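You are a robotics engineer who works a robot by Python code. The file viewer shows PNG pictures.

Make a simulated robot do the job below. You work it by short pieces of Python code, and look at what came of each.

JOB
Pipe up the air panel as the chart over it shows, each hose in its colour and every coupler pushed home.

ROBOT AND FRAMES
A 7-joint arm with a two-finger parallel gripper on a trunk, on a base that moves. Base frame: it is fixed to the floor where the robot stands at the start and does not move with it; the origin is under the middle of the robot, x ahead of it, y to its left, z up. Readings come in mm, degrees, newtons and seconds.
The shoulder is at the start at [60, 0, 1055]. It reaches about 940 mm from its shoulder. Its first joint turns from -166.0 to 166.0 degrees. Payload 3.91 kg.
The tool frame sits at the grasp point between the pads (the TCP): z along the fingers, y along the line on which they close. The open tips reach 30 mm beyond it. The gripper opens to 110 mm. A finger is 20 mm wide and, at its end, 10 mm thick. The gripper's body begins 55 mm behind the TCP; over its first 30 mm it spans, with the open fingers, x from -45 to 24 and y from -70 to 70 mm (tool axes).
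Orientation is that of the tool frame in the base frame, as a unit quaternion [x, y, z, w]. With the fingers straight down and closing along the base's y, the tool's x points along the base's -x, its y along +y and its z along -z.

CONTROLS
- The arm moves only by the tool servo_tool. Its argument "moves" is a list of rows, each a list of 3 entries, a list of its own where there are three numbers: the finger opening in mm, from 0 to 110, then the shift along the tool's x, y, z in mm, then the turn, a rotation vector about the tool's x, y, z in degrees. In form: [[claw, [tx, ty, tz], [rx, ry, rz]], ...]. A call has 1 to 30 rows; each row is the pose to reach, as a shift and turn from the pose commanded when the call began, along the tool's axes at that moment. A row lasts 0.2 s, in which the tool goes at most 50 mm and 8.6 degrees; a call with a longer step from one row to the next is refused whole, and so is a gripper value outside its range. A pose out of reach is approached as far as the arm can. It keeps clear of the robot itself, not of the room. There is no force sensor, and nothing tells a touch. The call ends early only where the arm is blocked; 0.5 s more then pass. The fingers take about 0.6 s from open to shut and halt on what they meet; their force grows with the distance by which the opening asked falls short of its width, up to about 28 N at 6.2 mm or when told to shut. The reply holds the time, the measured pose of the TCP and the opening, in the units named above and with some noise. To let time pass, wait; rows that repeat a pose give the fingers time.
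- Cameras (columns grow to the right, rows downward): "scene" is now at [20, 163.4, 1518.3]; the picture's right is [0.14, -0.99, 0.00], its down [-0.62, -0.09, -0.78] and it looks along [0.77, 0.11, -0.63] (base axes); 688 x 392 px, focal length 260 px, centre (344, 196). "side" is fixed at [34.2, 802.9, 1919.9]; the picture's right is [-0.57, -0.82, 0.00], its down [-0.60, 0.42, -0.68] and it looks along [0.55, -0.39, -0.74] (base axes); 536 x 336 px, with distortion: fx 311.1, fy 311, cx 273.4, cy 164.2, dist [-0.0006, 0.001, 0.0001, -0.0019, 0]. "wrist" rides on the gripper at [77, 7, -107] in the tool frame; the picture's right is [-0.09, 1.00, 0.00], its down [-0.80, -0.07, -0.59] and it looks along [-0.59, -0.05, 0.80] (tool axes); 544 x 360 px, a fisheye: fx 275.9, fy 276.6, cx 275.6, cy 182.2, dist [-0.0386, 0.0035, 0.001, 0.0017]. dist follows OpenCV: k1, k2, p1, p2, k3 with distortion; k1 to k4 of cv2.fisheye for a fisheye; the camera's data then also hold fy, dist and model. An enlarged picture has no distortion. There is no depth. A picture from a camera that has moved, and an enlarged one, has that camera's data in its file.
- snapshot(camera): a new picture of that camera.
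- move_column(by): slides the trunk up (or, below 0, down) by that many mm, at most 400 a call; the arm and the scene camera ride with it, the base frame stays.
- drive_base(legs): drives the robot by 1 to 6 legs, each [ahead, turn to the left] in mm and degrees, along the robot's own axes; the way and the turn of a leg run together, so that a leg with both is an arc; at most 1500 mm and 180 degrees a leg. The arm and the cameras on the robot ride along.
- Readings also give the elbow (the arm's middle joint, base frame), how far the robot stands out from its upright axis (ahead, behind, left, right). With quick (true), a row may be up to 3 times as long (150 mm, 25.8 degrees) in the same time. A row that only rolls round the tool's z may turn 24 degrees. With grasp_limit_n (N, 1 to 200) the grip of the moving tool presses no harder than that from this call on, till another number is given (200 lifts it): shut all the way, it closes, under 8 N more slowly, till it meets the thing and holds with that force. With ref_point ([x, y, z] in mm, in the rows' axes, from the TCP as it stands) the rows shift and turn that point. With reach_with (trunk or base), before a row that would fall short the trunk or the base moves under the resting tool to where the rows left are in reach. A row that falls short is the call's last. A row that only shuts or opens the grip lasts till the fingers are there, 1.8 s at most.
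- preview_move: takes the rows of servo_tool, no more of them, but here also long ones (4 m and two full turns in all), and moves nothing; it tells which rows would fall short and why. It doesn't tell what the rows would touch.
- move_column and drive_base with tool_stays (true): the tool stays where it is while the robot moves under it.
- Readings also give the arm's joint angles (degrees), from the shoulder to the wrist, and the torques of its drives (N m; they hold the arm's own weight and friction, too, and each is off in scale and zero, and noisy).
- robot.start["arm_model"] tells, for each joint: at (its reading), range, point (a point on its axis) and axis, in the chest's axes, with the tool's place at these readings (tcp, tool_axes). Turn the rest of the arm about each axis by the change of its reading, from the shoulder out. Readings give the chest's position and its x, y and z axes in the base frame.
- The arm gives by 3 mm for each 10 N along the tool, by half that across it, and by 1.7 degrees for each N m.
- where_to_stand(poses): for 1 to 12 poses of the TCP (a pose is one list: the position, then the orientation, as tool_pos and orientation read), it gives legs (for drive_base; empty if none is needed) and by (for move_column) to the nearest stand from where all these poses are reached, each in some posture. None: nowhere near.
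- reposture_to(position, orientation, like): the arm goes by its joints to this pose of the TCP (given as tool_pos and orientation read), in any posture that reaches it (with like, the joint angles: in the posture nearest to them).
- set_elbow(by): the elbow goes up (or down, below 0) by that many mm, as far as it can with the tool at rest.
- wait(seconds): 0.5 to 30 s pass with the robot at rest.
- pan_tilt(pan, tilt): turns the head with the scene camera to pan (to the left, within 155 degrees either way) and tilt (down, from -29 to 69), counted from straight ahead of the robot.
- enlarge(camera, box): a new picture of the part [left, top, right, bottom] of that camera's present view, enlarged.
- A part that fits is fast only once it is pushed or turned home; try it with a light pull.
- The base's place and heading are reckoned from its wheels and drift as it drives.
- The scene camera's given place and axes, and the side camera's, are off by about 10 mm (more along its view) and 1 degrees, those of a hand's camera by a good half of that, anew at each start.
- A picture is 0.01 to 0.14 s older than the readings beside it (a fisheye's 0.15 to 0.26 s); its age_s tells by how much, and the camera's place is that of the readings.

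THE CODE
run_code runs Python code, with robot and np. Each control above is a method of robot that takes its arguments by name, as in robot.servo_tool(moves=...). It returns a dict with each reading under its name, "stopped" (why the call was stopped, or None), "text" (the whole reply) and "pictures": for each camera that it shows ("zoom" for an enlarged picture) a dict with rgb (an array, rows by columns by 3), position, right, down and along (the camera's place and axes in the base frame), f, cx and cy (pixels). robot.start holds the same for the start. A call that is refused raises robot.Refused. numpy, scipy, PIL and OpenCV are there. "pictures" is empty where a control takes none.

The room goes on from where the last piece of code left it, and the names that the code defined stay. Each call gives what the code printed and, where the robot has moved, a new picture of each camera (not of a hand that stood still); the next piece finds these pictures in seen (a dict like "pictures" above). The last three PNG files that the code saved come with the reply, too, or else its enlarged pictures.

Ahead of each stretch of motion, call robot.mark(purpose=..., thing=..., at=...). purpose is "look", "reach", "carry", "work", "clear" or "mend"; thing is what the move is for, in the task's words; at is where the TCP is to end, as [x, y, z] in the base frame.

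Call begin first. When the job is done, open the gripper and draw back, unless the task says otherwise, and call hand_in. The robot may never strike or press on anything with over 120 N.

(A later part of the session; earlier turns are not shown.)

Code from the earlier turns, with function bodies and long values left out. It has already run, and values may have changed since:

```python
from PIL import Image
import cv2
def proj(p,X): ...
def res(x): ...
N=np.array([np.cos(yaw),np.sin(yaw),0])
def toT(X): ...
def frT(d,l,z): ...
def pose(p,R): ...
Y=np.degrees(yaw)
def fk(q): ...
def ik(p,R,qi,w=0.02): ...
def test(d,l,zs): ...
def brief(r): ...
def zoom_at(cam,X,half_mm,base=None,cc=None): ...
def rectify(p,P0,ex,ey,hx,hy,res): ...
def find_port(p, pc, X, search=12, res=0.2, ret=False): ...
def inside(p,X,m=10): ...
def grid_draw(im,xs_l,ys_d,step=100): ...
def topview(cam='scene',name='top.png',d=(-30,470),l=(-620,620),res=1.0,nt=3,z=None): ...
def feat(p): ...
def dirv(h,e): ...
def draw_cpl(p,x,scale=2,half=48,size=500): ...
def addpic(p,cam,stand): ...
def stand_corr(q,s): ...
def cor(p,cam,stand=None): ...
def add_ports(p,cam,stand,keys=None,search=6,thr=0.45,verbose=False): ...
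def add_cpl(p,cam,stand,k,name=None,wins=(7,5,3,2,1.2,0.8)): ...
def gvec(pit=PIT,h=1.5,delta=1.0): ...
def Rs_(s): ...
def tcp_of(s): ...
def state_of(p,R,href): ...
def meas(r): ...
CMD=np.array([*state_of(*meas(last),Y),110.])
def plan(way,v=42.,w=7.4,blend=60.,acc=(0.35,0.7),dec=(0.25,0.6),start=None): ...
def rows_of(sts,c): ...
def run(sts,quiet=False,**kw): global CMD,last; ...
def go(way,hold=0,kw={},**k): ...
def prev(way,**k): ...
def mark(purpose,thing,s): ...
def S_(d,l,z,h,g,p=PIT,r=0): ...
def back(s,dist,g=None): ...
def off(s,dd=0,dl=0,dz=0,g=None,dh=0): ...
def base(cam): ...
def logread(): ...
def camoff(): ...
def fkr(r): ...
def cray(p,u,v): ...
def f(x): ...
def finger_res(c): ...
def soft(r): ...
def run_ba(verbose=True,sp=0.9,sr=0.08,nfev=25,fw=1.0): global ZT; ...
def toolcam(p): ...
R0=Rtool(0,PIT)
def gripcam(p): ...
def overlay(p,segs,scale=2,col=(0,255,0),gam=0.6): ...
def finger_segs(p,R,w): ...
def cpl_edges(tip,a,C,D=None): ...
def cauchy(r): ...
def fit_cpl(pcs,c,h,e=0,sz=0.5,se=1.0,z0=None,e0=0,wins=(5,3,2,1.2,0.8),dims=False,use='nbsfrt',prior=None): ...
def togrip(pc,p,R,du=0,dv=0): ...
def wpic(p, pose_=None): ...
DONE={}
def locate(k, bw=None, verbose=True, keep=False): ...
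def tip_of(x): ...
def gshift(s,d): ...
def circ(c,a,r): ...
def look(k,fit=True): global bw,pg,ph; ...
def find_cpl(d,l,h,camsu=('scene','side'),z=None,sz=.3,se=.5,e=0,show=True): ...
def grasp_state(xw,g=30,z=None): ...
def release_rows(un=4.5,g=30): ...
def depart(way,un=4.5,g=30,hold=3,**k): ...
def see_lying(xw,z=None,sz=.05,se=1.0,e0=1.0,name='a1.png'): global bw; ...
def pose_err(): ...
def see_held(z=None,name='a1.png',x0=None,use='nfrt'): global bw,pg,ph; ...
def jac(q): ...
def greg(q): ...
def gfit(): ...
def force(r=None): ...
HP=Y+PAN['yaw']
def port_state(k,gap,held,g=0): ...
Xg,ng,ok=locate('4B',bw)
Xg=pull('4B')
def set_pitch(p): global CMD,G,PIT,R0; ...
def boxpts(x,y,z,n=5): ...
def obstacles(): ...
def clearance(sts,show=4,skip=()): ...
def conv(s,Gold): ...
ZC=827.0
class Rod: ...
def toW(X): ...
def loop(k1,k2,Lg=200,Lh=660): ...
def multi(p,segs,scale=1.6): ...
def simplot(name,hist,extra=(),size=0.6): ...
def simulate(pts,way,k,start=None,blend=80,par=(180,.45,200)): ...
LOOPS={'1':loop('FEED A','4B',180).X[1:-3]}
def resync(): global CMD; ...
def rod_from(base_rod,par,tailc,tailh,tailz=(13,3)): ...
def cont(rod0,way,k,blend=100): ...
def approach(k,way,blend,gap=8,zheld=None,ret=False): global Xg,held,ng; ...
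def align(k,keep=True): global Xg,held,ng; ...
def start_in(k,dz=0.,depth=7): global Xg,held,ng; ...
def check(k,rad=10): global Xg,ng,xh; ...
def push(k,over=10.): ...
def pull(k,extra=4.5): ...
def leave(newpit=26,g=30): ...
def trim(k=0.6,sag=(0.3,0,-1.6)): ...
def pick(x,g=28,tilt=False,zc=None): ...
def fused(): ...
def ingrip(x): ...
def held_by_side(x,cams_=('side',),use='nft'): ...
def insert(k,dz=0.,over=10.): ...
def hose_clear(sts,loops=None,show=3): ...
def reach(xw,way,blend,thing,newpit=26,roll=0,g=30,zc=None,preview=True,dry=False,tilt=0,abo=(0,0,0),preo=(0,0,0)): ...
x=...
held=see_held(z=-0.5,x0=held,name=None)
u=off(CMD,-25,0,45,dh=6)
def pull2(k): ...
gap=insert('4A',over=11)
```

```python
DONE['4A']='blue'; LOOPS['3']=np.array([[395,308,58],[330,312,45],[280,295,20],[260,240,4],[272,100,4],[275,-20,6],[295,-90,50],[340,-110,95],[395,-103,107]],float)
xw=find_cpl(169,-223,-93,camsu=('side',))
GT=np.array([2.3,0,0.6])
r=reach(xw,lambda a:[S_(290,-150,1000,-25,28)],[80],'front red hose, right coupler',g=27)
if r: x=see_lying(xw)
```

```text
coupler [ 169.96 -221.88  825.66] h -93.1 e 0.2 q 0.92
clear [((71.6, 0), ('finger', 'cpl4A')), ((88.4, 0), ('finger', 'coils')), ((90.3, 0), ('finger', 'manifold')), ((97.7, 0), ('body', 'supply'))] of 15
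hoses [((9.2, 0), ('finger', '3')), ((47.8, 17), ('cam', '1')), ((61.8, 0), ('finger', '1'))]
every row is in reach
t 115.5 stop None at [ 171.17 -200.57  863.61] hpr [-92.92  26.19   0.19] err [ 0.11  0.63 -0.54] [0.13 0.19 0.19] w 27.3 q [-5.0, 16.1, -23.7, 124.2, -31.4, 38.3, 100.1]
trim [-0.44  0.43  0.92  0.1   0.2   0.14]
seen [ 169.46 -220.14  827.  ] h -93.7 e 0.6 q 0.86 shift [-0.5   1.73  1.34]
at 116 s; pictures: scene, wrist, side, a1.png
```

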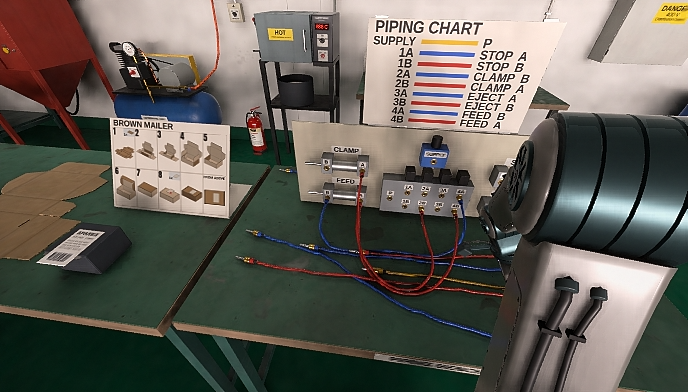

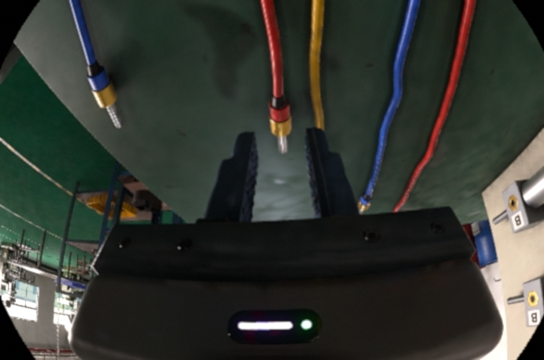

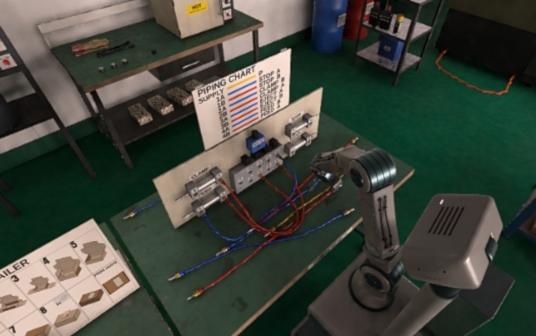

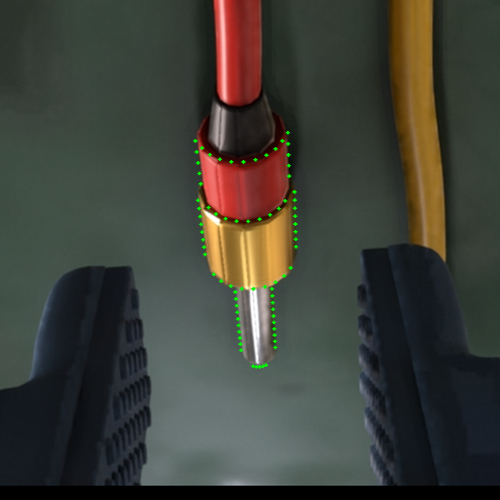

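```python
r=pick(x,g=23); held=see_held(z=min(ingrip(x)[2],1.6)); print(ingrip(x),force())
r3pts=[(171,-190,7),(172,-80,4),(170,100,4),(178,200,10),(176,320,4),(186,468,7)]
PAR=((150,.6,80),(150,.9,80),(170,.45,150)); HS=[]
for way in ([off(CMD,8,-10,70,dh=8),S_(290,-310,930,-25,0)],[off(CMD,8,-10,70,dh=8),S_(230,-270,930,-15,0)],[off(CMD,8,-10,70,dh=8),S_(310,-290,930,-45,0)]):
    HS.append([simulate(r3pts,way,'EJECT B',blend=[50,80,20,20],par=p) for p in PAR][0])
lying=[[(319,-560),(300,-200),(260,210)],[(257,-424),(259,367)],[(198,-372),(200,176)],[(46,-194),(100,40),(120,100),(240,300),(296,550)]]
simplot('a2.png',HS,list(LOOPS.values())+lying)
```

```text
t 117.6 stop None at [ 170.95 -218.19  825.5 ] hpr [-93.87  26.17   0.07] err [ 1.38 -0.22 -0.2 ] [-0.21  0.17  0.07] w 13.2 q [-3.1, 21.8, -24.7, 124.7, -31.7, 32.0, 101.2]
held [ 3.1  -0.12  0.76 -0.58  1.15] 1.0 tip [39.09 -0.49  1.48]
[ 2.26 -1.41  0.76] [-1.58  1.01  6.87]
18 tail (array([173., 284.,   7.]), 91)
18 tail (array([177., 294.,   7.]), 91)
18 tail (array([165., 273.,   7.]), 90)
19 tail (array([163., 278.,   7.]), 90)
19 tail (array([170., 289.,   7.]), 90)
19 tail (array([149., 266.,   7.]), 90)
18 tail (array([180., 290.,   7.]), 92)
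18 tail (array([183., 299.,   7.]), 93)
18 tail (array([175., 279.,   7.]), 90)
at 118 s; pictures: scene, wrist, side, a1.png, a2.png
```

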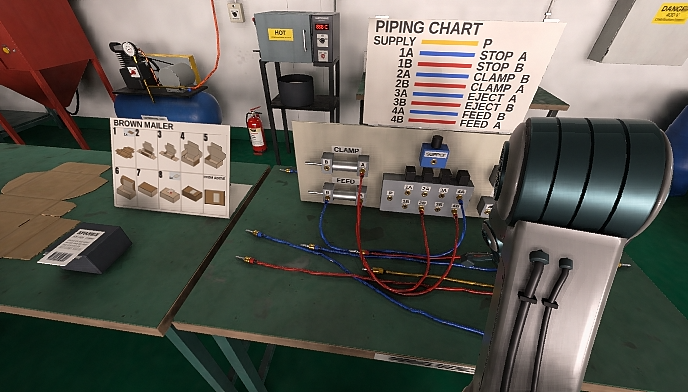

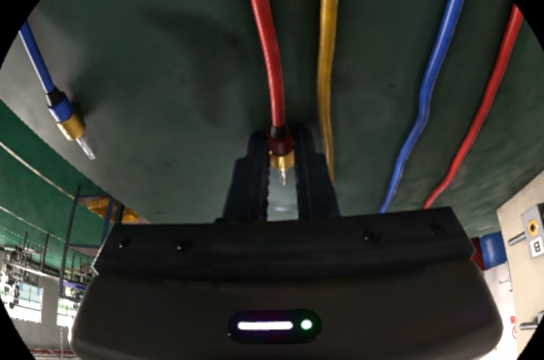

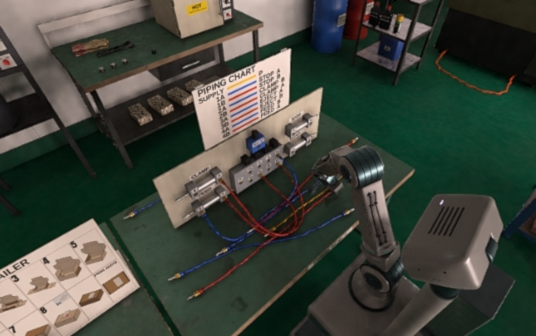

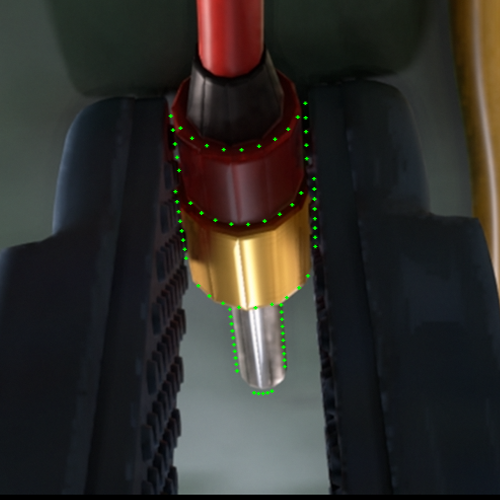

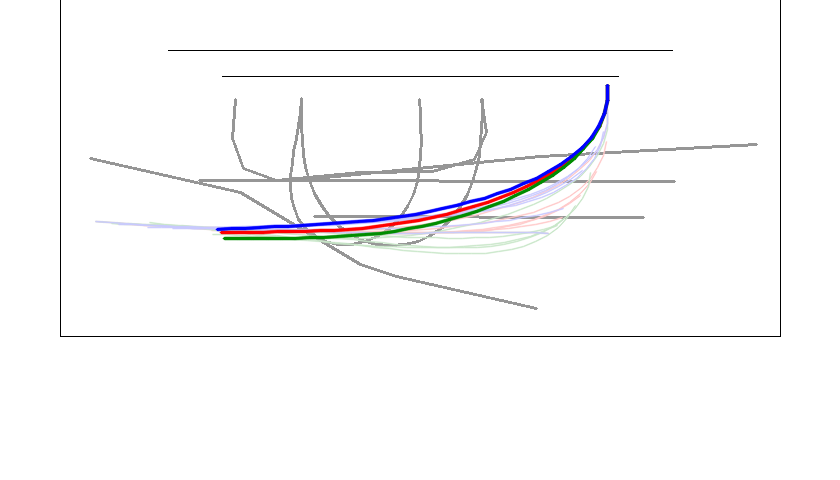

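```python
mark('carry','red hose to EJECT B',port_state('EJECT B',0,held))
approach('EJECT B',[off(CMD,5,-10,70,dh=10),S_(245,-285,925,-18,0)],[50,80])
topview('scene','a2.png')
```

```text
clear [((42.6, 14), ('finger', 'blkEJECT B')), ((47.5, 14), ('bulge', 'blkSTOP B')), ((47.5, 14), ('finger', 'barrelEJECT B'))] of 15
t 121.5 stop None at [ 382.63 -312.41  875.37] hpr [-0.42 26.07 -0.02] err [ 0.24 -0.12 -2.87] [-0.13  0.07 -0.02] w 13.2 q [43.4, 37.6, 13.6, 84.8, 9.9, 36.7, -40.4]
held [ 3.04 -0.02  0.76 -0.39  1.97] 0.95 tip [39.02 -0.27  2.  ]
ports ['EJECT A'] corr [-0.18 -0.65  0.1   0.02 -0.01 -0.01] port in grip [47.08  0.08  3.95] axis h,e [ 0.14 -0.18]
port - tip [8.06 0.35 1.95] perr [ 0.91  0.04 -2.93]
at 124 s; pictures: scene, wrist, side, a1.png, a2.png
```

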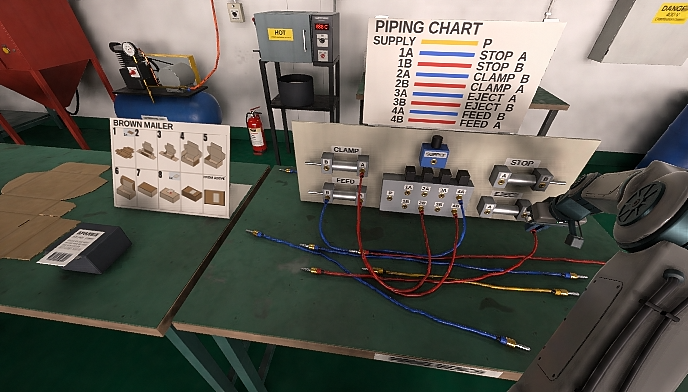

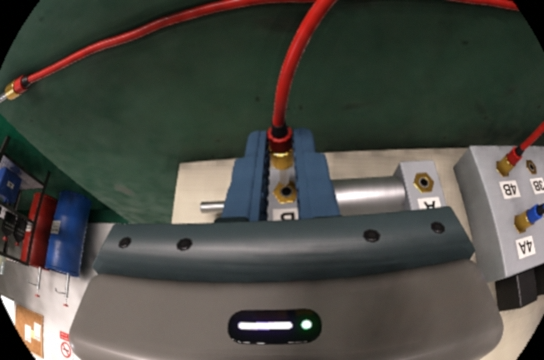

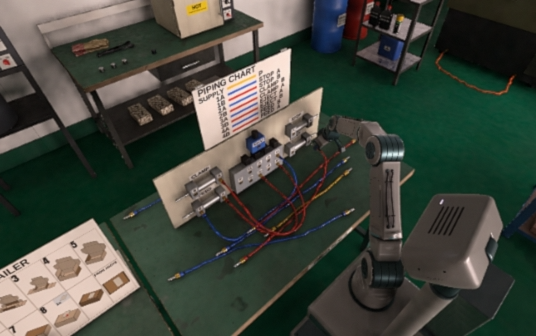

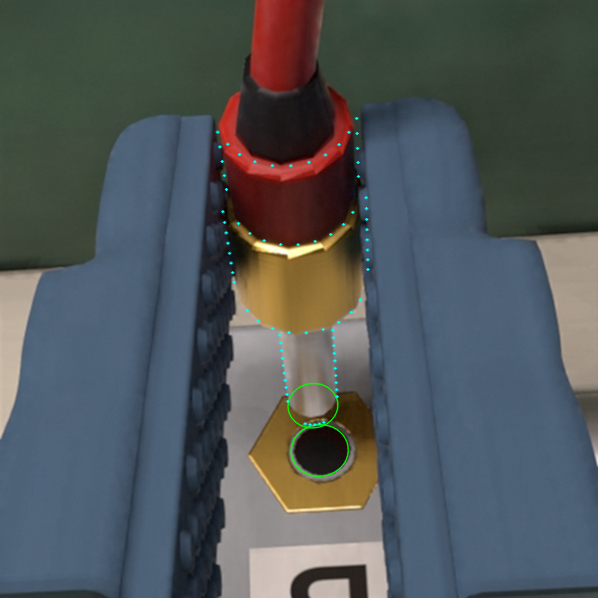

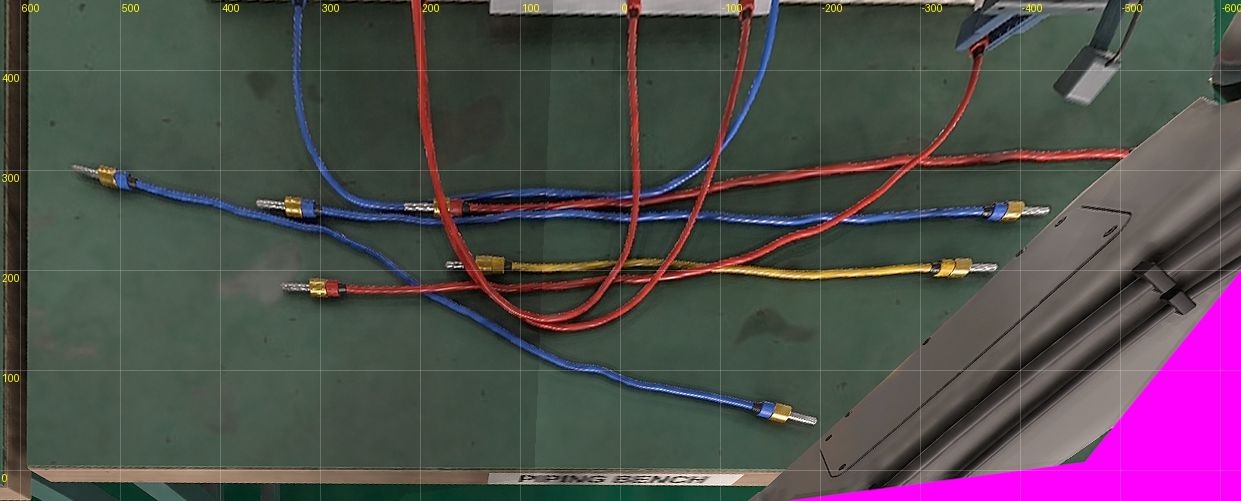

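```python
gap=insert('EJECT B',over=11)
if abs(gap)<2.2: pull2('EJECT B')
```

```text
t 126.1 stop None at [ 422.56 -311.06  878.96] hpr [ 0.05 24.65  0.08] err [-8.37  1.13 -1.24] [ 0.33 -1.35  0.08] w 13.1 q [38.6, 43.1, 11.1, 73.3, 7.5, 43.3, -36.1]
held [2.89 0.1  0.76 0.6  2.42] 0.98 tip [38.85  0.47  2.28]
ports ['EJECT A'] corr [-0.27 -0.55  0.11  0.02 -0.01 -0.01] port in grip [ 7.39 -0.26  0.7 ] axis h,e [-0.29  1.32]
perr [-8.01 -0.08 -1.42] F [-20.7    5.98   1.26]
port x - collar front -1.4931188051103774
t 127.2 stop None at [ 423.74 -312.43  878.24] hpr [-0.23 26.28 -0.2 ] err [ 5.83 -0.3  -1.96] [ 0.06  0.28 -0.2 ] w 13.2 q [39.6, 41.9, 11.9, 75.9, 8.3, 40.4, -37.1]
held [3.4  0.13 0.76 0.67 3.01] 0.93 tip [39.35  0.54  2.65]
ports ['EJECT A'] corr [-0.14 -0.68  0.    0.02 -0.   -0.01] port in grip [ 7.98 -0.13  0.65] axis h,e [-0.08 -0.24]
perr [ 4.57 -0.41 -1.5 ] F [ 8.3  -1.86 -0.36]
moved out 0.5828150950127906
at 127 s; pictures: scene, wrist, side, a1.png
```

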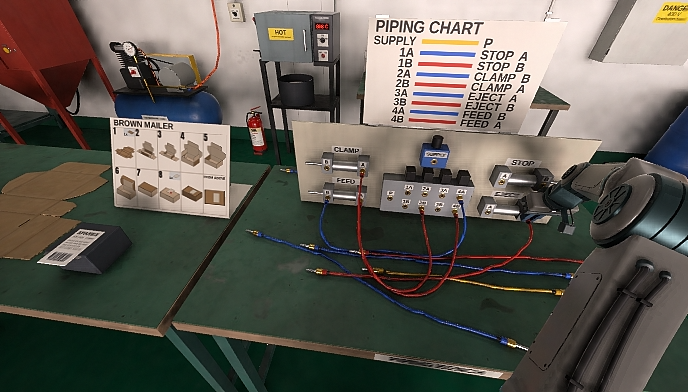

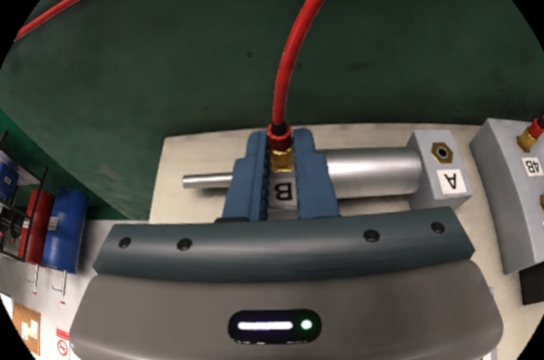

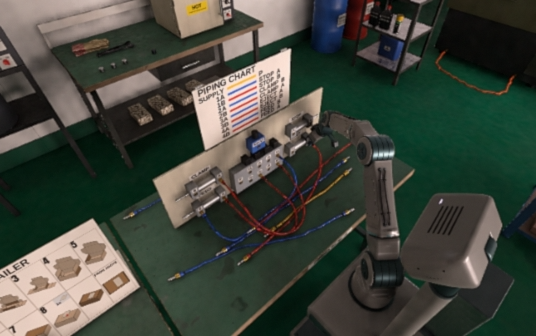

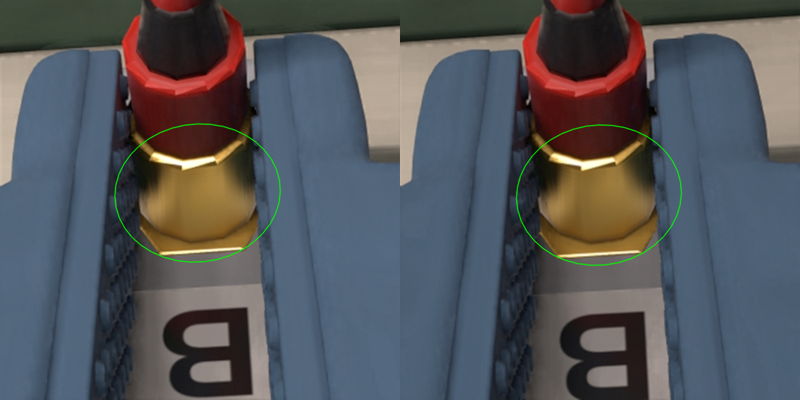

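```python
DONE['EJECT B']='red'
topview('scene','a2.png',d=(100,300),l=(100,400),res=.5,nt=1)
```

```text
at 127 s; pictures: a2.png
```

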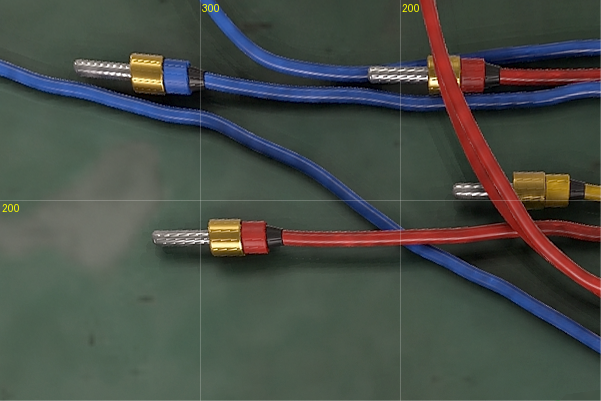

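```python
xw=find_cpl(180,289,90)
r=reach(xw,lambda a:[S_(290,-230,1010,8,28),S_(190,60,1020,55,28)],[70,120],'other end of the red hose',g=28)
if r: x=see_lying(xw)
```

```text
coupler [179.94 288.48 825.81] h 89.8 e -0.0 q 0.8
clear [((79.2, 0), ('finger', 'blkSTOP B')), ((85.3, 0), ('finger', 'barrelSTOP B')), ((86.4, 0), ('finger', 'blkSTOP A')), ((89.3, 0), ('bulge', 'blkSTOP B'))] of 18
hoses [((-8.9, 20), ('body', '2')), ((18.5, 17), ('finger', '2')), ((26.3, 20), ('cam', '2'))]
every row is in reach
t 132.3 stop None at [180.63 265.73 861.74] hpr [89.78 25.96 -0.01] err [ 0.75 -2.04 -2.41] [-0.04 -0.04 -0.01] w 28.4 q [16.1, 22.0, 43.5, 121.3, 16.1, 32.3, -78.7]
trim [ 0.44 -1.79 -0.65 -0.05 -0.06 -0.12]
seen [179.81 289.78 827.  ] h 89.1 e 0.4 q 0.72 shift [-0.13  1.3   1.18]
at 132 s; pictures: scene, wrist, side, a1.png
```

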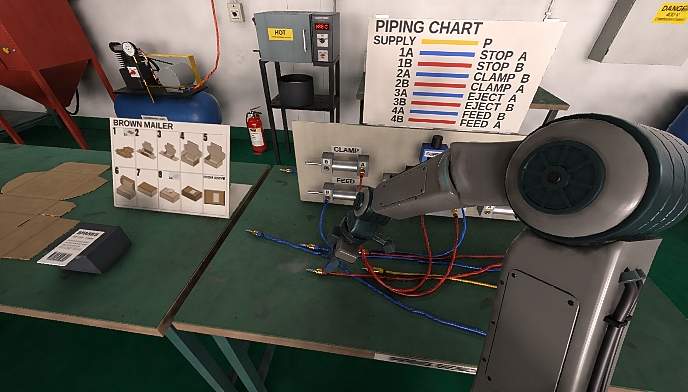

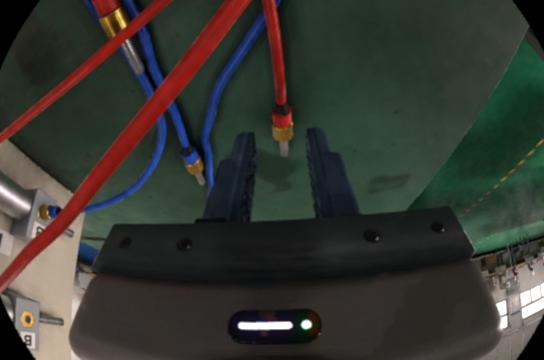

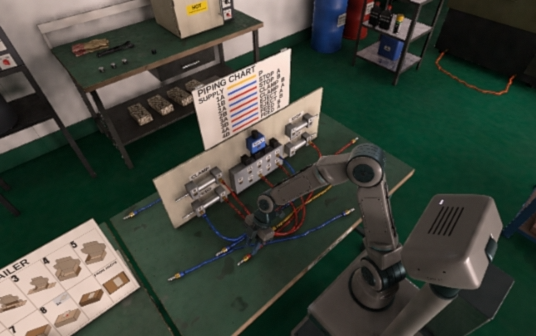

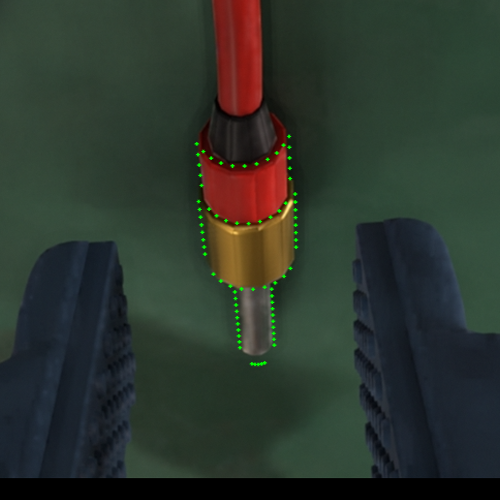

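```python
def see3(xw,others=('scene','side'),z0=None,sz=1.,se=5.,e0=0,uses=None):
    bw=logread(); pcs=[cor(wpic(zoom_at('wrist',xw[:3],42,wpic(bw))),'wrist')]+[cor(zoom_at(c,xw[:3],50),c) for c in others]; z0=ZC if z0 is None else z0
    x,q=fit_cpl(pcs[:1],np.array([*xw[:2],z0]),xw[3],xw[4],sz=.05,se=se,e0=e0,wins=(5,3,2,1.2,.8),use='nbsfrt'); print('wrist',toT(x[:3]),round(x[3]-Y,1),round(x[4],1),round(q,2))
    x2=x
    if others:
        x2,q=fit_cpl(pcs,x[:3],x[3],x[4],z0=z0,sz=sz,se=se,e0=e0,wins=(3,2,1.2,.8),use=['nbsfrt']+list(uses or ['nbft']*len(others))); print('all',toT(x2[:3]),round(x2[3]-Y,1),round(x2[4],1),round(q,2))
    Image.fromarray(np.hstack([draw_cpl(p,x2,size=380,half=42) for p in pcs])).save('a1.png'); return x,x2
x,x2=see3(xw)
```

```text
wrist [179.8  289.43 827.  ] 89.0 -2.4 0.78
all [179.48 288.89 826.95] 88.9 -1.8 0.72
at 132 s; pictures: a1.png
```

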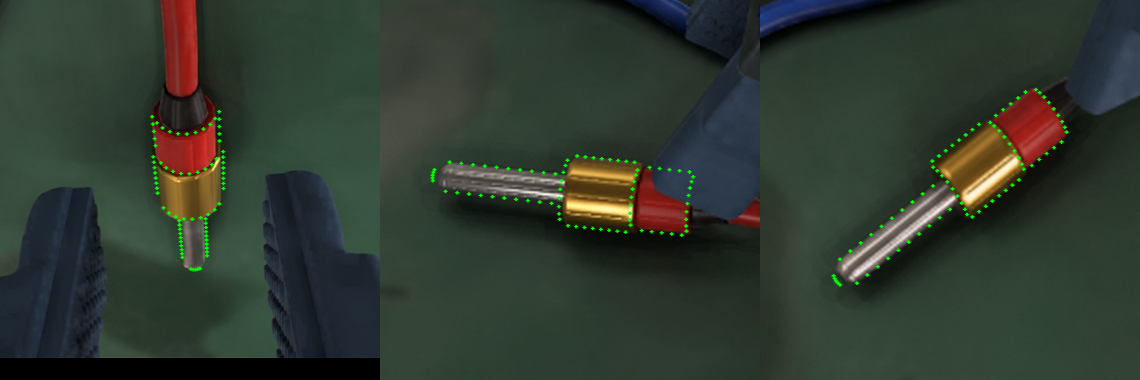

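```python
NIP=[30.]
_ce=cpl_edges
def cpl_edges(tip,a,C,D=None):
    pts,nr,tag=_ce(tip,a,C,D); pts=pts.copy(); dl=NIP[0]-30
    pts[tag=='t']+=dl*a; n=np.where(tag=='n')[0]; pts[n]+=np.repeat(np.linspace(dl,0,len(n)//2),2)[:,None]*a
    return pts,nr,tag
def tip_of(x): return x[:3]+(6+NIP[0])*dirv(x[3],x[4])
def fit_nip(pcs,x):
    best=None
    for n in np.arange(26.5,33,0.5):
        NIP[0]=n; sc_=0
        for p in pcs:
            a=dirv(x[3],x[4]); pts,nr,tag=cpl_edges(x[:3]+36*a,a,p['position']); F=feat(p); m=tag=='t'
            u1=proj(p,pts[m]+.35*nr[m,1]).astype(np.float32); u2=proj(p,pts[m]-.35*nr[m,1]).astype(np.float32)
            g=lambda u:cv2.remap(F,u[None,:,0],u[None,:,1],cv2.INTER_LINEAR)[0]
            sc_+=np.linalg.norm(g(u1)-g(u2),axis=1).mean()
        if best is None or sc_>best[0]: best=(sc_,n)
    NIP[0]=best[1]; print('nipple',best)
pcs=[cor(zoom_at(c,xw[:3],50),c) for c in ('scene','side')]
for p in pcs:
    xx,q=fit_cpl([p],np.array([*x2[:2],ZC]),x2[3],0,sz=.05,se=.1,use='nbfr',wins=(2,1)); fit_nip([p],xx)
NIP[0]=28.
x,_=see3(x2*[1,1,1,1,0],others=(),se=1)
r=pick(x,g=26); held=see_held(z=min(ingrip(x)[2],1.6)); print(ingrip(x),force())
```

```text
nipple (np.float32(0.20862973), np.float64(29.0))
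nipple (np.float32(0.31689975), np.float64(28.5))
wrist [179.8  289.73 827.  ] 89.0 -0.5 0.78
t 134.4 stop None at [180.32 286.28 825.96] hpr [89.2  26.03  0.03] err [ 0.78 -1.72  0.26] [0.17 0.03 0.03] w 13.3 q [10.4, 27.1, 40.7, 121.6, 13.6, 25.9, -75.5]
held [ 2.81  0.12  1.07  0.23 -1.43] 0.97 tip [36.8   0.25  0.22]
[3.2  0.04 1.07] [ 0.96 -1.18  4.21]
at 134 s; pictures: scene, wrist, side, a1.png
```

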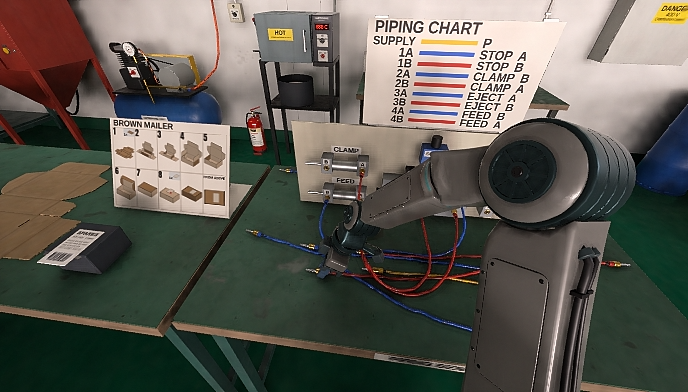

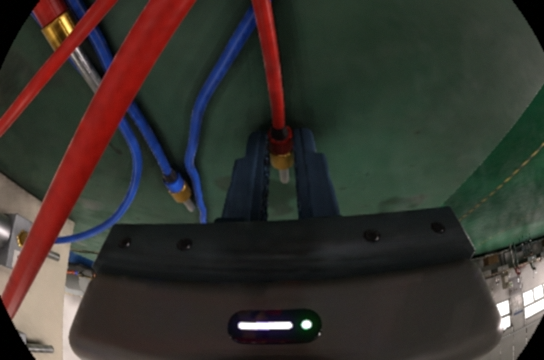

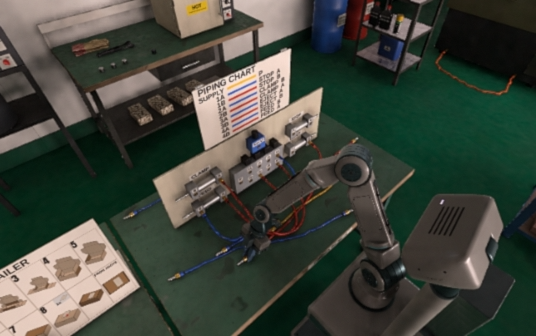

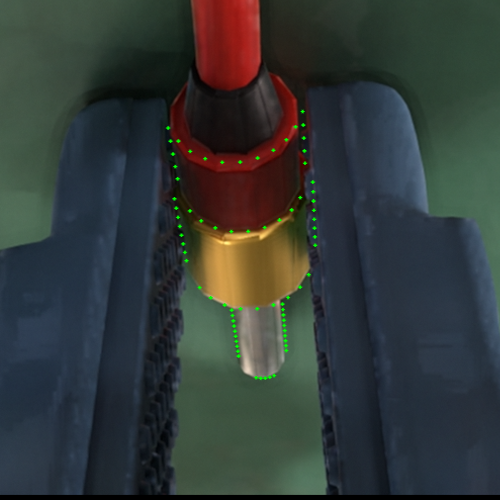

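```python
NIP[0]=28.7; held=see_held(z=held[2],x0=held,name=None)
def simulate2(pts,way,k,other,blend,par):
    pre=port_state(k,10,np.zeros(5)); hm=port_state(k,-29,np.zeros(5))
    sts=list(plan(way+[off(pre,-25,0,5),pre],blend=blend))+[off(pre,20),hm]
    rod=Rod(pts,*par,Lh=660); h=[]; rod.follow(sts,CMD,other=other,keep=h,sub=4); h.append(rod.X.copy())
    low=np.vstack([X[(X[:,2]<14)] for X in h]); print(len(sts),'nearest low point depth',low[:,0].min().round(0),low[low[:,0].argmin()].round(0)); return h,sts
def simplot3(name,h,extra,size=.8):
    W=int(1300*size); H=int(560*size); im=np.full((H,W,3),255,np.uint8)
    f=lambda X:np.stack([(650-X[:,1])*size,(470-X[:,0])*size],1).astype(np.int32)
    cv2.polylines(im,[f(np.array([[0,600],[0,-600],[700,-600],[700,600]]))],True,(0,0,0))
    for e in extra: cv2.polylines(im,[f(np.array(e))],False,(150,150,150),3)
    for X in h:
        P=f(X)
        for i in range(len(P)-1):
            z=X[i,2]; c=(230,0,0) if z<14 else (230,160,0) if z<50 else (0,160,0) if z<150 else (0,120,255)
            cv2.line(im,tuple(map(int,P[i])),tuple(map(int,P[i+1])),c,1,cv2.LINE_AA)
    Image.fromarray(im).save(name)
pts=[(180,256,7),(182,190,10),(190,0,8),(215,-120,10),(270,-240,25),(340,-300,50),(395,-313,58)]
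way=[S_(150,262,862,92,0),S_(62,150,872,100,0),S_(70,70,1030,75,0),S_(270,-48,1010,10,0)]; bl=[30,60,80,80,20]
h,sts=simulate2(pts,way,'3B','EJECT B',bl,(150,.6,80)); simplot3('a1.png',h,list(LOOPS.values())+lying); hose_clear(sts); clearance(sts[:-2])
```

```text
held [ 2.72  0.06  1.07  0.3  -2.16] 0.97 tip [37.4   0.24 -0.24]
25 nearest low point depth 72.0 [ 72. -90.  12.]
hoses [((-5.8, 0), ('body', '2')), ((12.4, 24), ('body', '3')), ((27.0, 0), ('finger', '2'))]
clear [((27.7, 22), ('finger', 'cpl2B')), ((28.1, 22), ('finger', 'cpl4B')), ((30.2, 22), ('finger', 'cpl4A')), ((33.8, 22), ('body', 'cpl4A'))] of 23
at 134 s; pictures: a1.png
```

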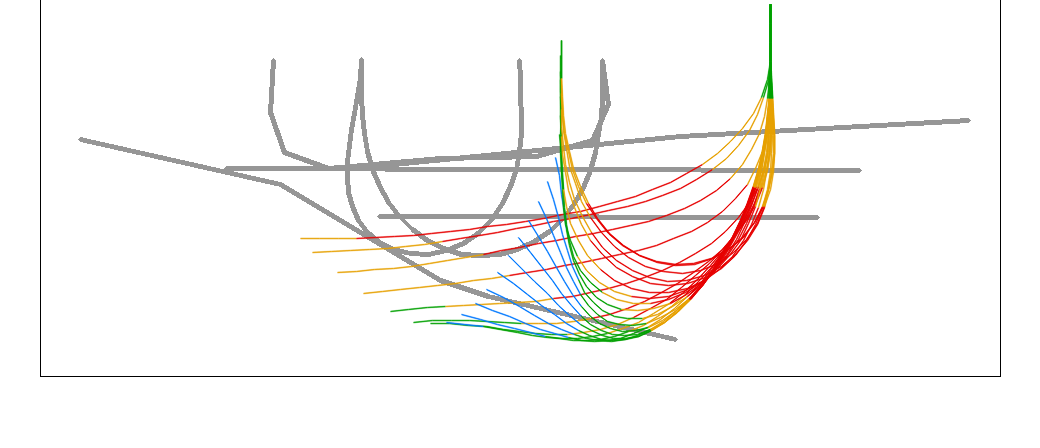

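```python
way=[S_(148,272,858,92,0),S_(62,175,890,100,0),S_(70,80,1035,75,0),S_(275,-48,1010,8,0)]
sts=plan(way+[port_state('3B',8,held)],blend=bl); print(robot.preview_move(moves=rows_of(sts,CMD))['text'])
mark('carry','red hose to 3B',port_state('3B',0,held))
approach('3B',way,bl[:-1])
topview('side','a2.png')
```

```text
every row is in reach
clear [((27.7, 21), ('finger', 'cpl4B')), ((28.3, 21), ('finger', 'cpl2B')), ((30.5, 21), ('finger', 'cpl4A'))] of 22
t 139.7 stop None at [385.3  -52.4  871.67] hpr [-0.27 26.05  0.18] err [-0.1  -0.66 -0.34] [0.02 0.05 0.18] w 13.3 q [34.2, 28.8, 33.9, 106.1, -29.6, 25.8, 17.3]
held [ 1.95  0.14  1.07  0.22 -1.77] 0.98 tip [36.63  0.27 -0.  ]
ports ['P', '1B', '3B', 'EJECT A'] corr [ 0.13 -1.17 -0.42  0.04  0.05 -0.01] port in grip [46.98  0.43  0.19] axis h,e [-0.08  0.02]
port - tip [10.35  0.16  0.19] perr [ 0.06 -0.42 -0.49]
at 140 s; pictures: scene, wrist, side, a1.png, a2.png
```

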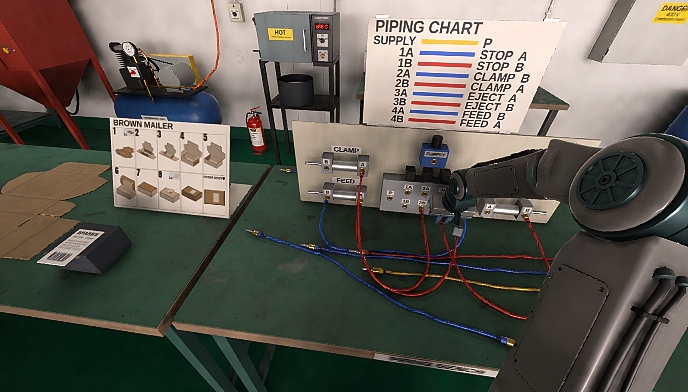

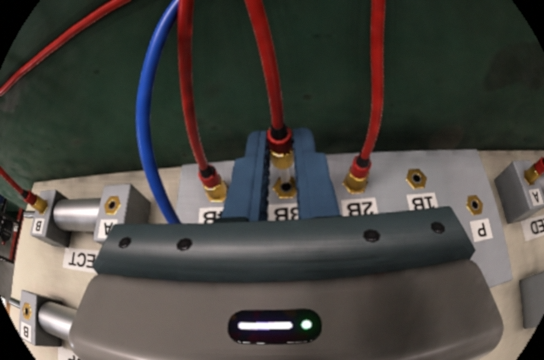

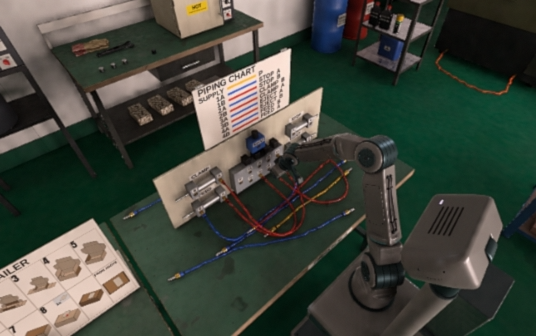

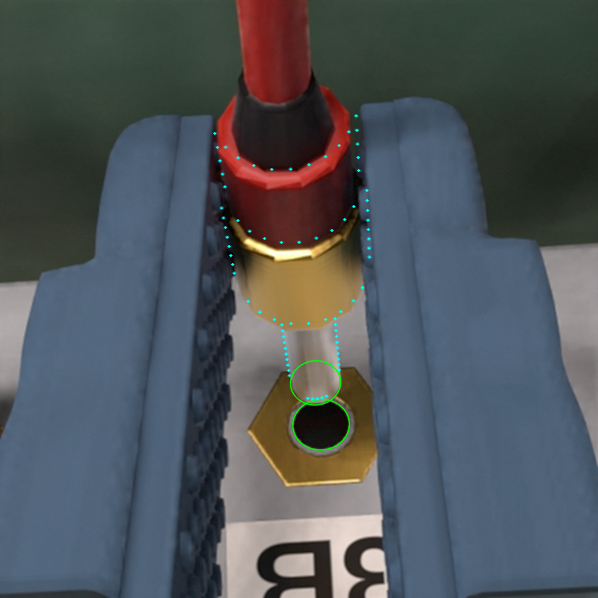

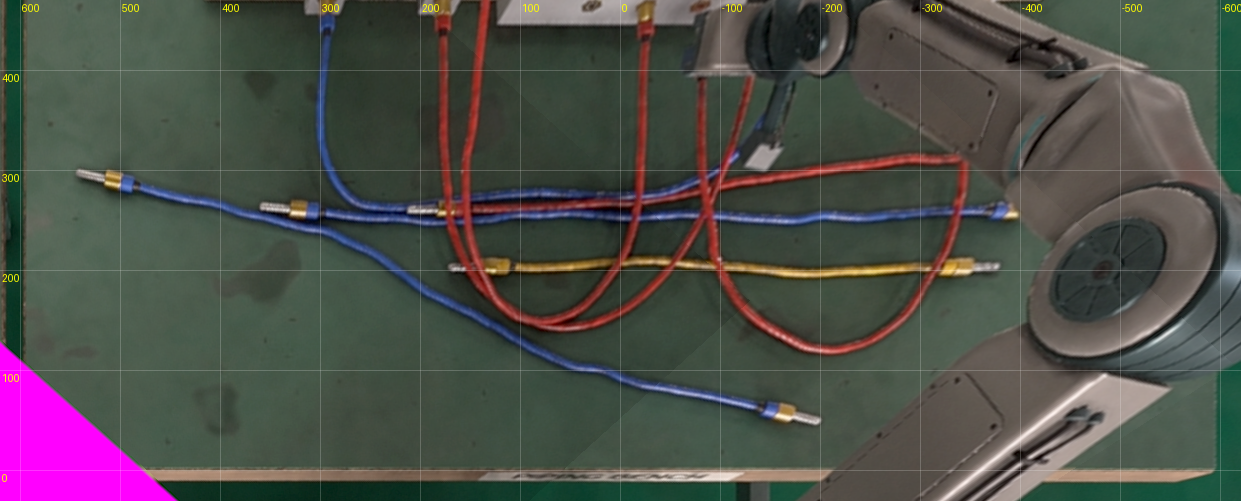

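```python
def start_in(k,dz=0.,depth=7,dp=0.,dh=0.):
    global held,Xg,ng
    mark('work','push the coupler into '+k,port_state(k,-30,held)); d=Xg-tip_of(held); tp=tip_of(held); ss=[]
    for a in (d[0]-6,d[0]-2,d[0]+2.5,d[0]+depth,d[0]+depth,d[0]+depth):
        s=gshift(CMD,[a,d[1],d[2]+dz]); t0=Rs_(s)@R0.T@tp; s[4]+=dp; s[3]+=dh; s[:3]+=t0-Rs_(s)@R0.T@tp; ss.append(s)
    r=run(ss); check(k,3.8)
def ashift(s,a):
    s=np.array(s,float); s[:3]+=a*dirv(HP,0); return s
def push(k,over=11.):
    rem=Xg[0]-(held[0]+5.5); tot=rem+over
    r=run([ashift(CMD,a) for a in (rem*.3,rem*.65,rem,rem+over*.5,rem+over*.85,tot,tot,tot)]); check(k); gap=Xg[0]-(xh[0]+6); print('port x - collar front',gap); return gap
def pull(k,extra=4.5):
    over=max(0,-(pose_err()@N)+0.5)
    mark('work','light pull on the coupler in '+k,ashift(CMD,-over-extra)); x0=Xg[0]
    r=run([ashift(CMD,-d) for d in (over*.6,over+1,over+extra,over+extra,over+extra)]); check(k); print('moved out',Xg[0]-x0)
start_in('3B',dp=2.5)
```

```text
t 141.0 stop None at [402.27 -51.14 870.79] hpr [-0.12 29.02  0.08] err [-0.52  0.52  0.2 ] [0.17 0.52 0.08] w 13.3 q [32.1, 29.8, 31.7, 105.1, -31.3, 22.4, 18.9]
held [ 2.03  0.02  1.07  0.26 -1.49] 0.98 tip [36.71  0.18  0.17]
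ports ['P', '1B', 'EJECT A'] corr [ 0.1  -0.94 -0.38  0.03  0.01 -0.03] port in grip [29.64  0.24 -0.31] axis h,e [-0.12 -2.96]
perr [-0.21 -0.2  -0.29] F [ 4.49 -0.6   1.99]
at 141 s; pictures: scene, wrist, side, a1.png
```

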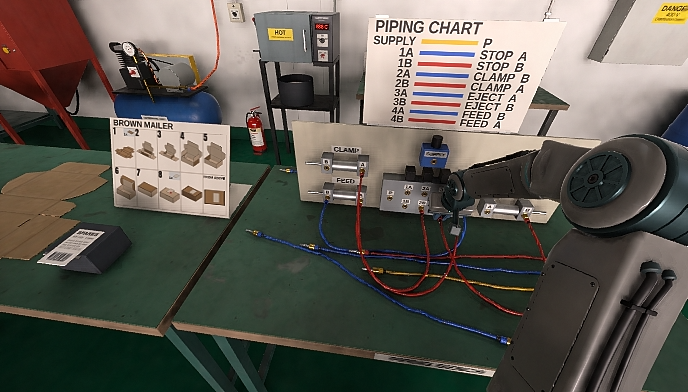

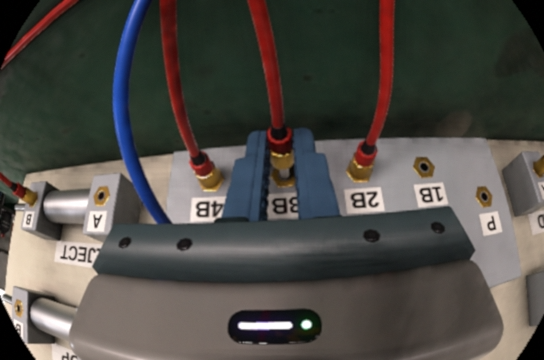

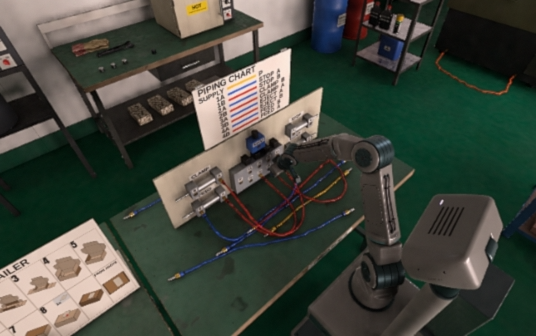

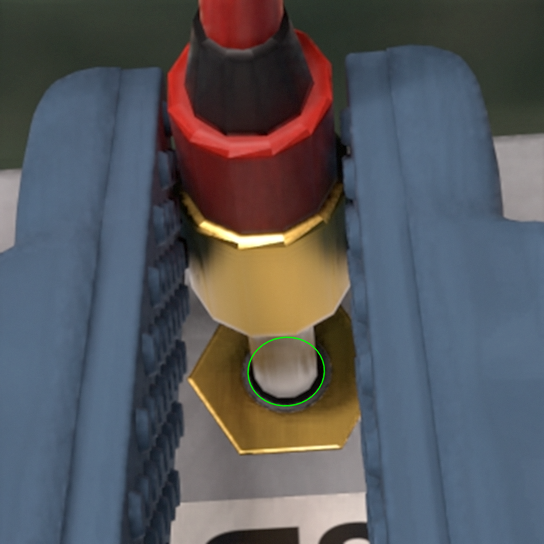

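```python
gap=push('3B')
if abs(gap)<2.2: pull2('3B')
topview('side','a2.png')
```

```text
t 142.7 stop None at [424.87 -52.04 870.25] hpr [-0.29 26.99  0.01] err [-11.11  -0.21  -0.34] [-0.   -1.51  0.01] w 13.3 q [30.3, 33.9, 31.7, 98.0, -30.7, 28.1, 17.5]
held [ 2.2   0.04  1.07  0.16 -1.24] 0.94 tip [36.89  0.14  0.32]
ports ['P', '1B', 'EJECT A'] corr [ 0.52 -0.5   0.16  0.    0.06 -0.08] port in grip [ 7.01 -0.06  1.29] axis h,e [-0.09 -0.94]
perr [-11.49  -0.27  -0.74] F [-28.45   1.18   3.44]
port x - collar front -1.1938032401855825
t 143.8 stop None at [425.27 -51.02 870.09] hpr [-0.23 29.03  0.11] err [ 5.78  0.73 -0.5 ] [0.06 0.53 0.11] w 13.3 q [30.3, 32.3, 30.8, 100.7, -31.3, 24.2, 18.6]
held [ 2.14  0.01  1.07  0.1  -1.7 ] 0.93 tip [36.82  0.07  0.04]
ports ['P', '1B', 'EJECT A'] corr [-0.3  -0.75 -0.04  0.02  0.01 -0.04] port in grip [ 7.04 -0.18  1.26] axis h,e [-0.   -3.06]
perr [ 5.37  0.68 -0.75] F [15.   -2.01  1.29]
moved out 0.037215749644190055
at 144 s; pictures: scene, wrist, side, a1.png, a2.png
```

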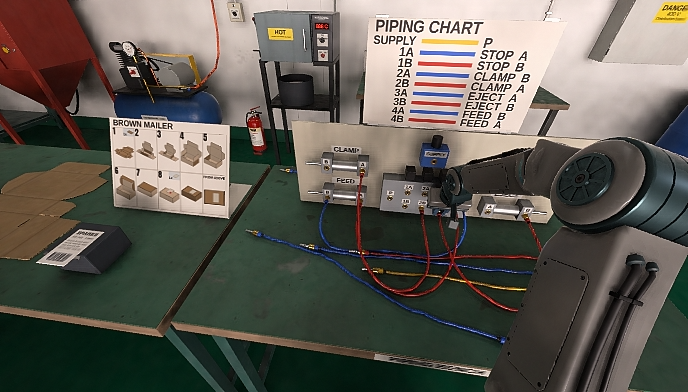

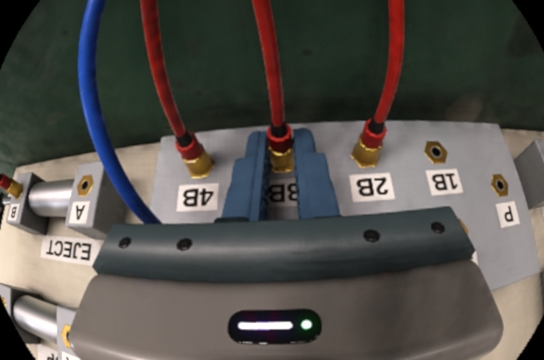

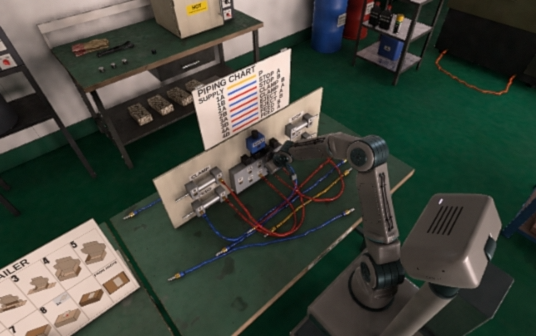

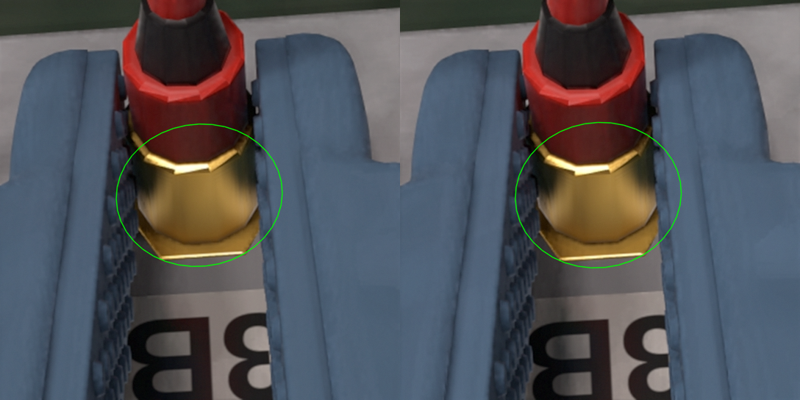

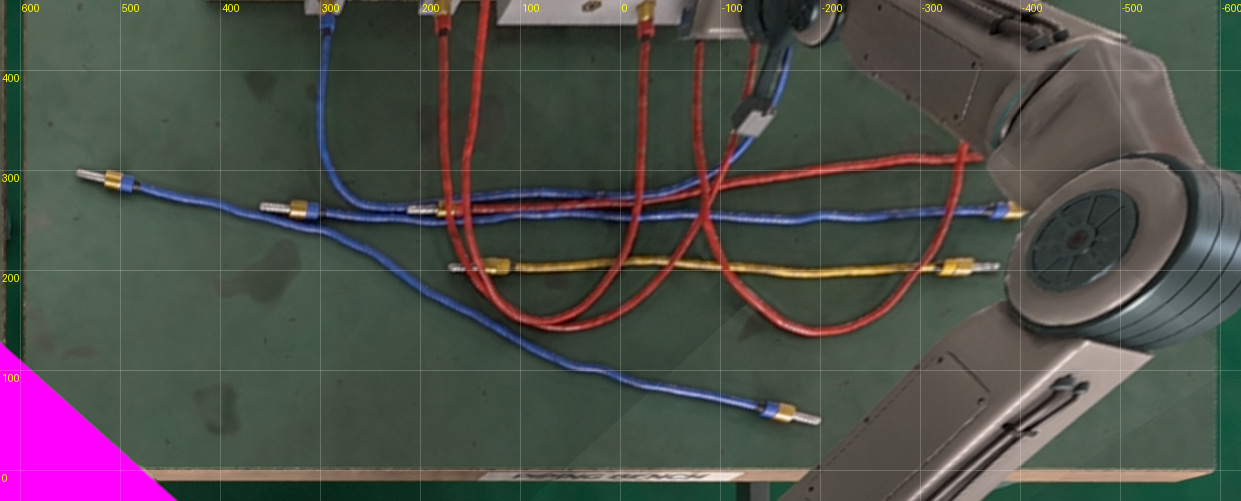

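```python
DONE['3B']='red'; LOOPS['4']=loop('3B','EJECT B',150).X[1:-3]; NIP[0]=29.3
xw=find_cpl(292,513,78)
s0=grasp_state(xw); HS=[]
b3pts=[(285,483,7),(258,370,4),(240,300,4),(178,195,4),(105,50,4),(85,-20,4),(61,-130,7)]
for way in ([off(s0,-10,-10,70,dh=-5),S_(290,350,1030,25,0)],[off(s0,0,-10,90),S_(330,380,1040,40,0)],[off(s0,-10,-10,70,dh=-5),S_(340,340,1020,35,0)]):
    HS.append([simulate(b3pts,way,'CLAMP B',start=s0,blend=[50,80,20,20],par=p) for p in PAR][0])
lying=[[(319,-560),(300,-200),(260,210)],[(257,-424),(259,367)],[(198,-372),(200,176)]]
simplot('a2.png',HS,list(LOOPS.values())+lying)
```

```text
coupler [291.78 510.68 825.68] h 76.9 e 0.4 q 0.74
16 tail (array([  36., -189.,    7.]), -109)
16 tail (array([  40., -184.,    7.]), -109)
16 tail (array([  39., -190.,    7.]), -110)
17 tail (array([  46., -171.,    7.]), -105)
17 tail (array([  50., -164.,    7.]), -105)
17 tail (array([  43., -180.,    7.]), -104)
16 tail (array([  35., -188.,    7.]), -109)
16 tail (array([  41., -183.,    7.]), -105)
16 tail (array([  36., -189.,    7.]), -110)
at 144 s; pictures: a1.png, a2.png
```

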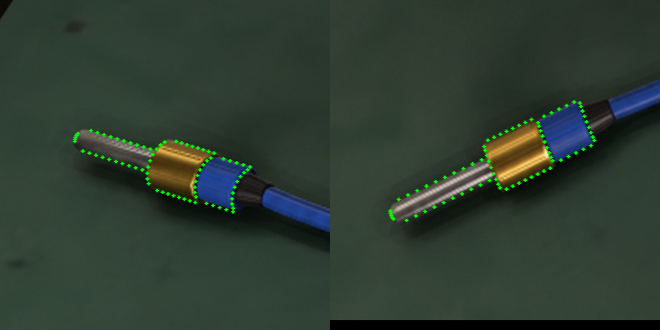

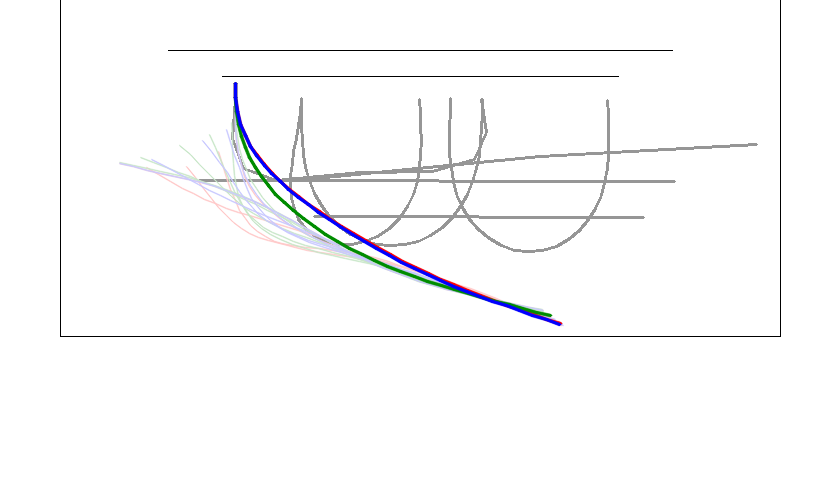

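```python
for way in ([off(s0,5,-5,200,dh=-10),S_(330,360,1030,20,0)],[off(s0,0,-15,220,dh=-25),S_(310,340,1040,10,0)]):
    [simulate(b3pts,way,'CLAMP B',start=s0,blend=[80,80,20,20],par=p) for p in PAR]
r=reach(xw,lambda a:[S_(300,-30,1040,5,28),S_(260,260,1060,55,28)],[80,120],'front blue hose, left coupler',g=28)
if r: x,_=see3(xw,others=(),se=2)
```

```text
18 tail (array([  56., -141.,    7.]), -108)
18 tail (array([  56., -140.,    7.]), -109)
18 tail (array([  57., -160.,    7.]), -99)
17 tail (array([  58., -139.,    7.]), -104)
17 tail (array([  58., -139.,    7.]), -106)
17 tail (array([  59., -150.,    7.]), -97)
clear [((60.9, 0), ('finger', 'cpl4A')), ((74.4, 0), ('finger', 'manifold')), ((76.3, 0), ('finger', 'coils')), ((80.3, 0), ('bulge', 'supply'))] of 19
hoses [((7.9, 0), ('finger', '4')), ((19.4, 0), ('finger', '3')), ((22.9, 0), ('finger', '1'))]
every row is in reach
t 149.1 stop None at [287.37 490.97 860.49] hpr [76.68 25.8  -0.16] err [ 0.29  0.46 -3.66] [-0.21 -0.2  -0.16] w 28.2 q [-10.5, 50.2, 48.9, 80.1, -31.0, 42.2, -17.2]
trim [-0.69  0.98 -1.98 -0.13 -0.16 -0.18]
wrist [291.4  510.59 827.  ] 77.5 0.9 0.92
at 149 s; pictures: scene, wrist, side, a1.png
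```

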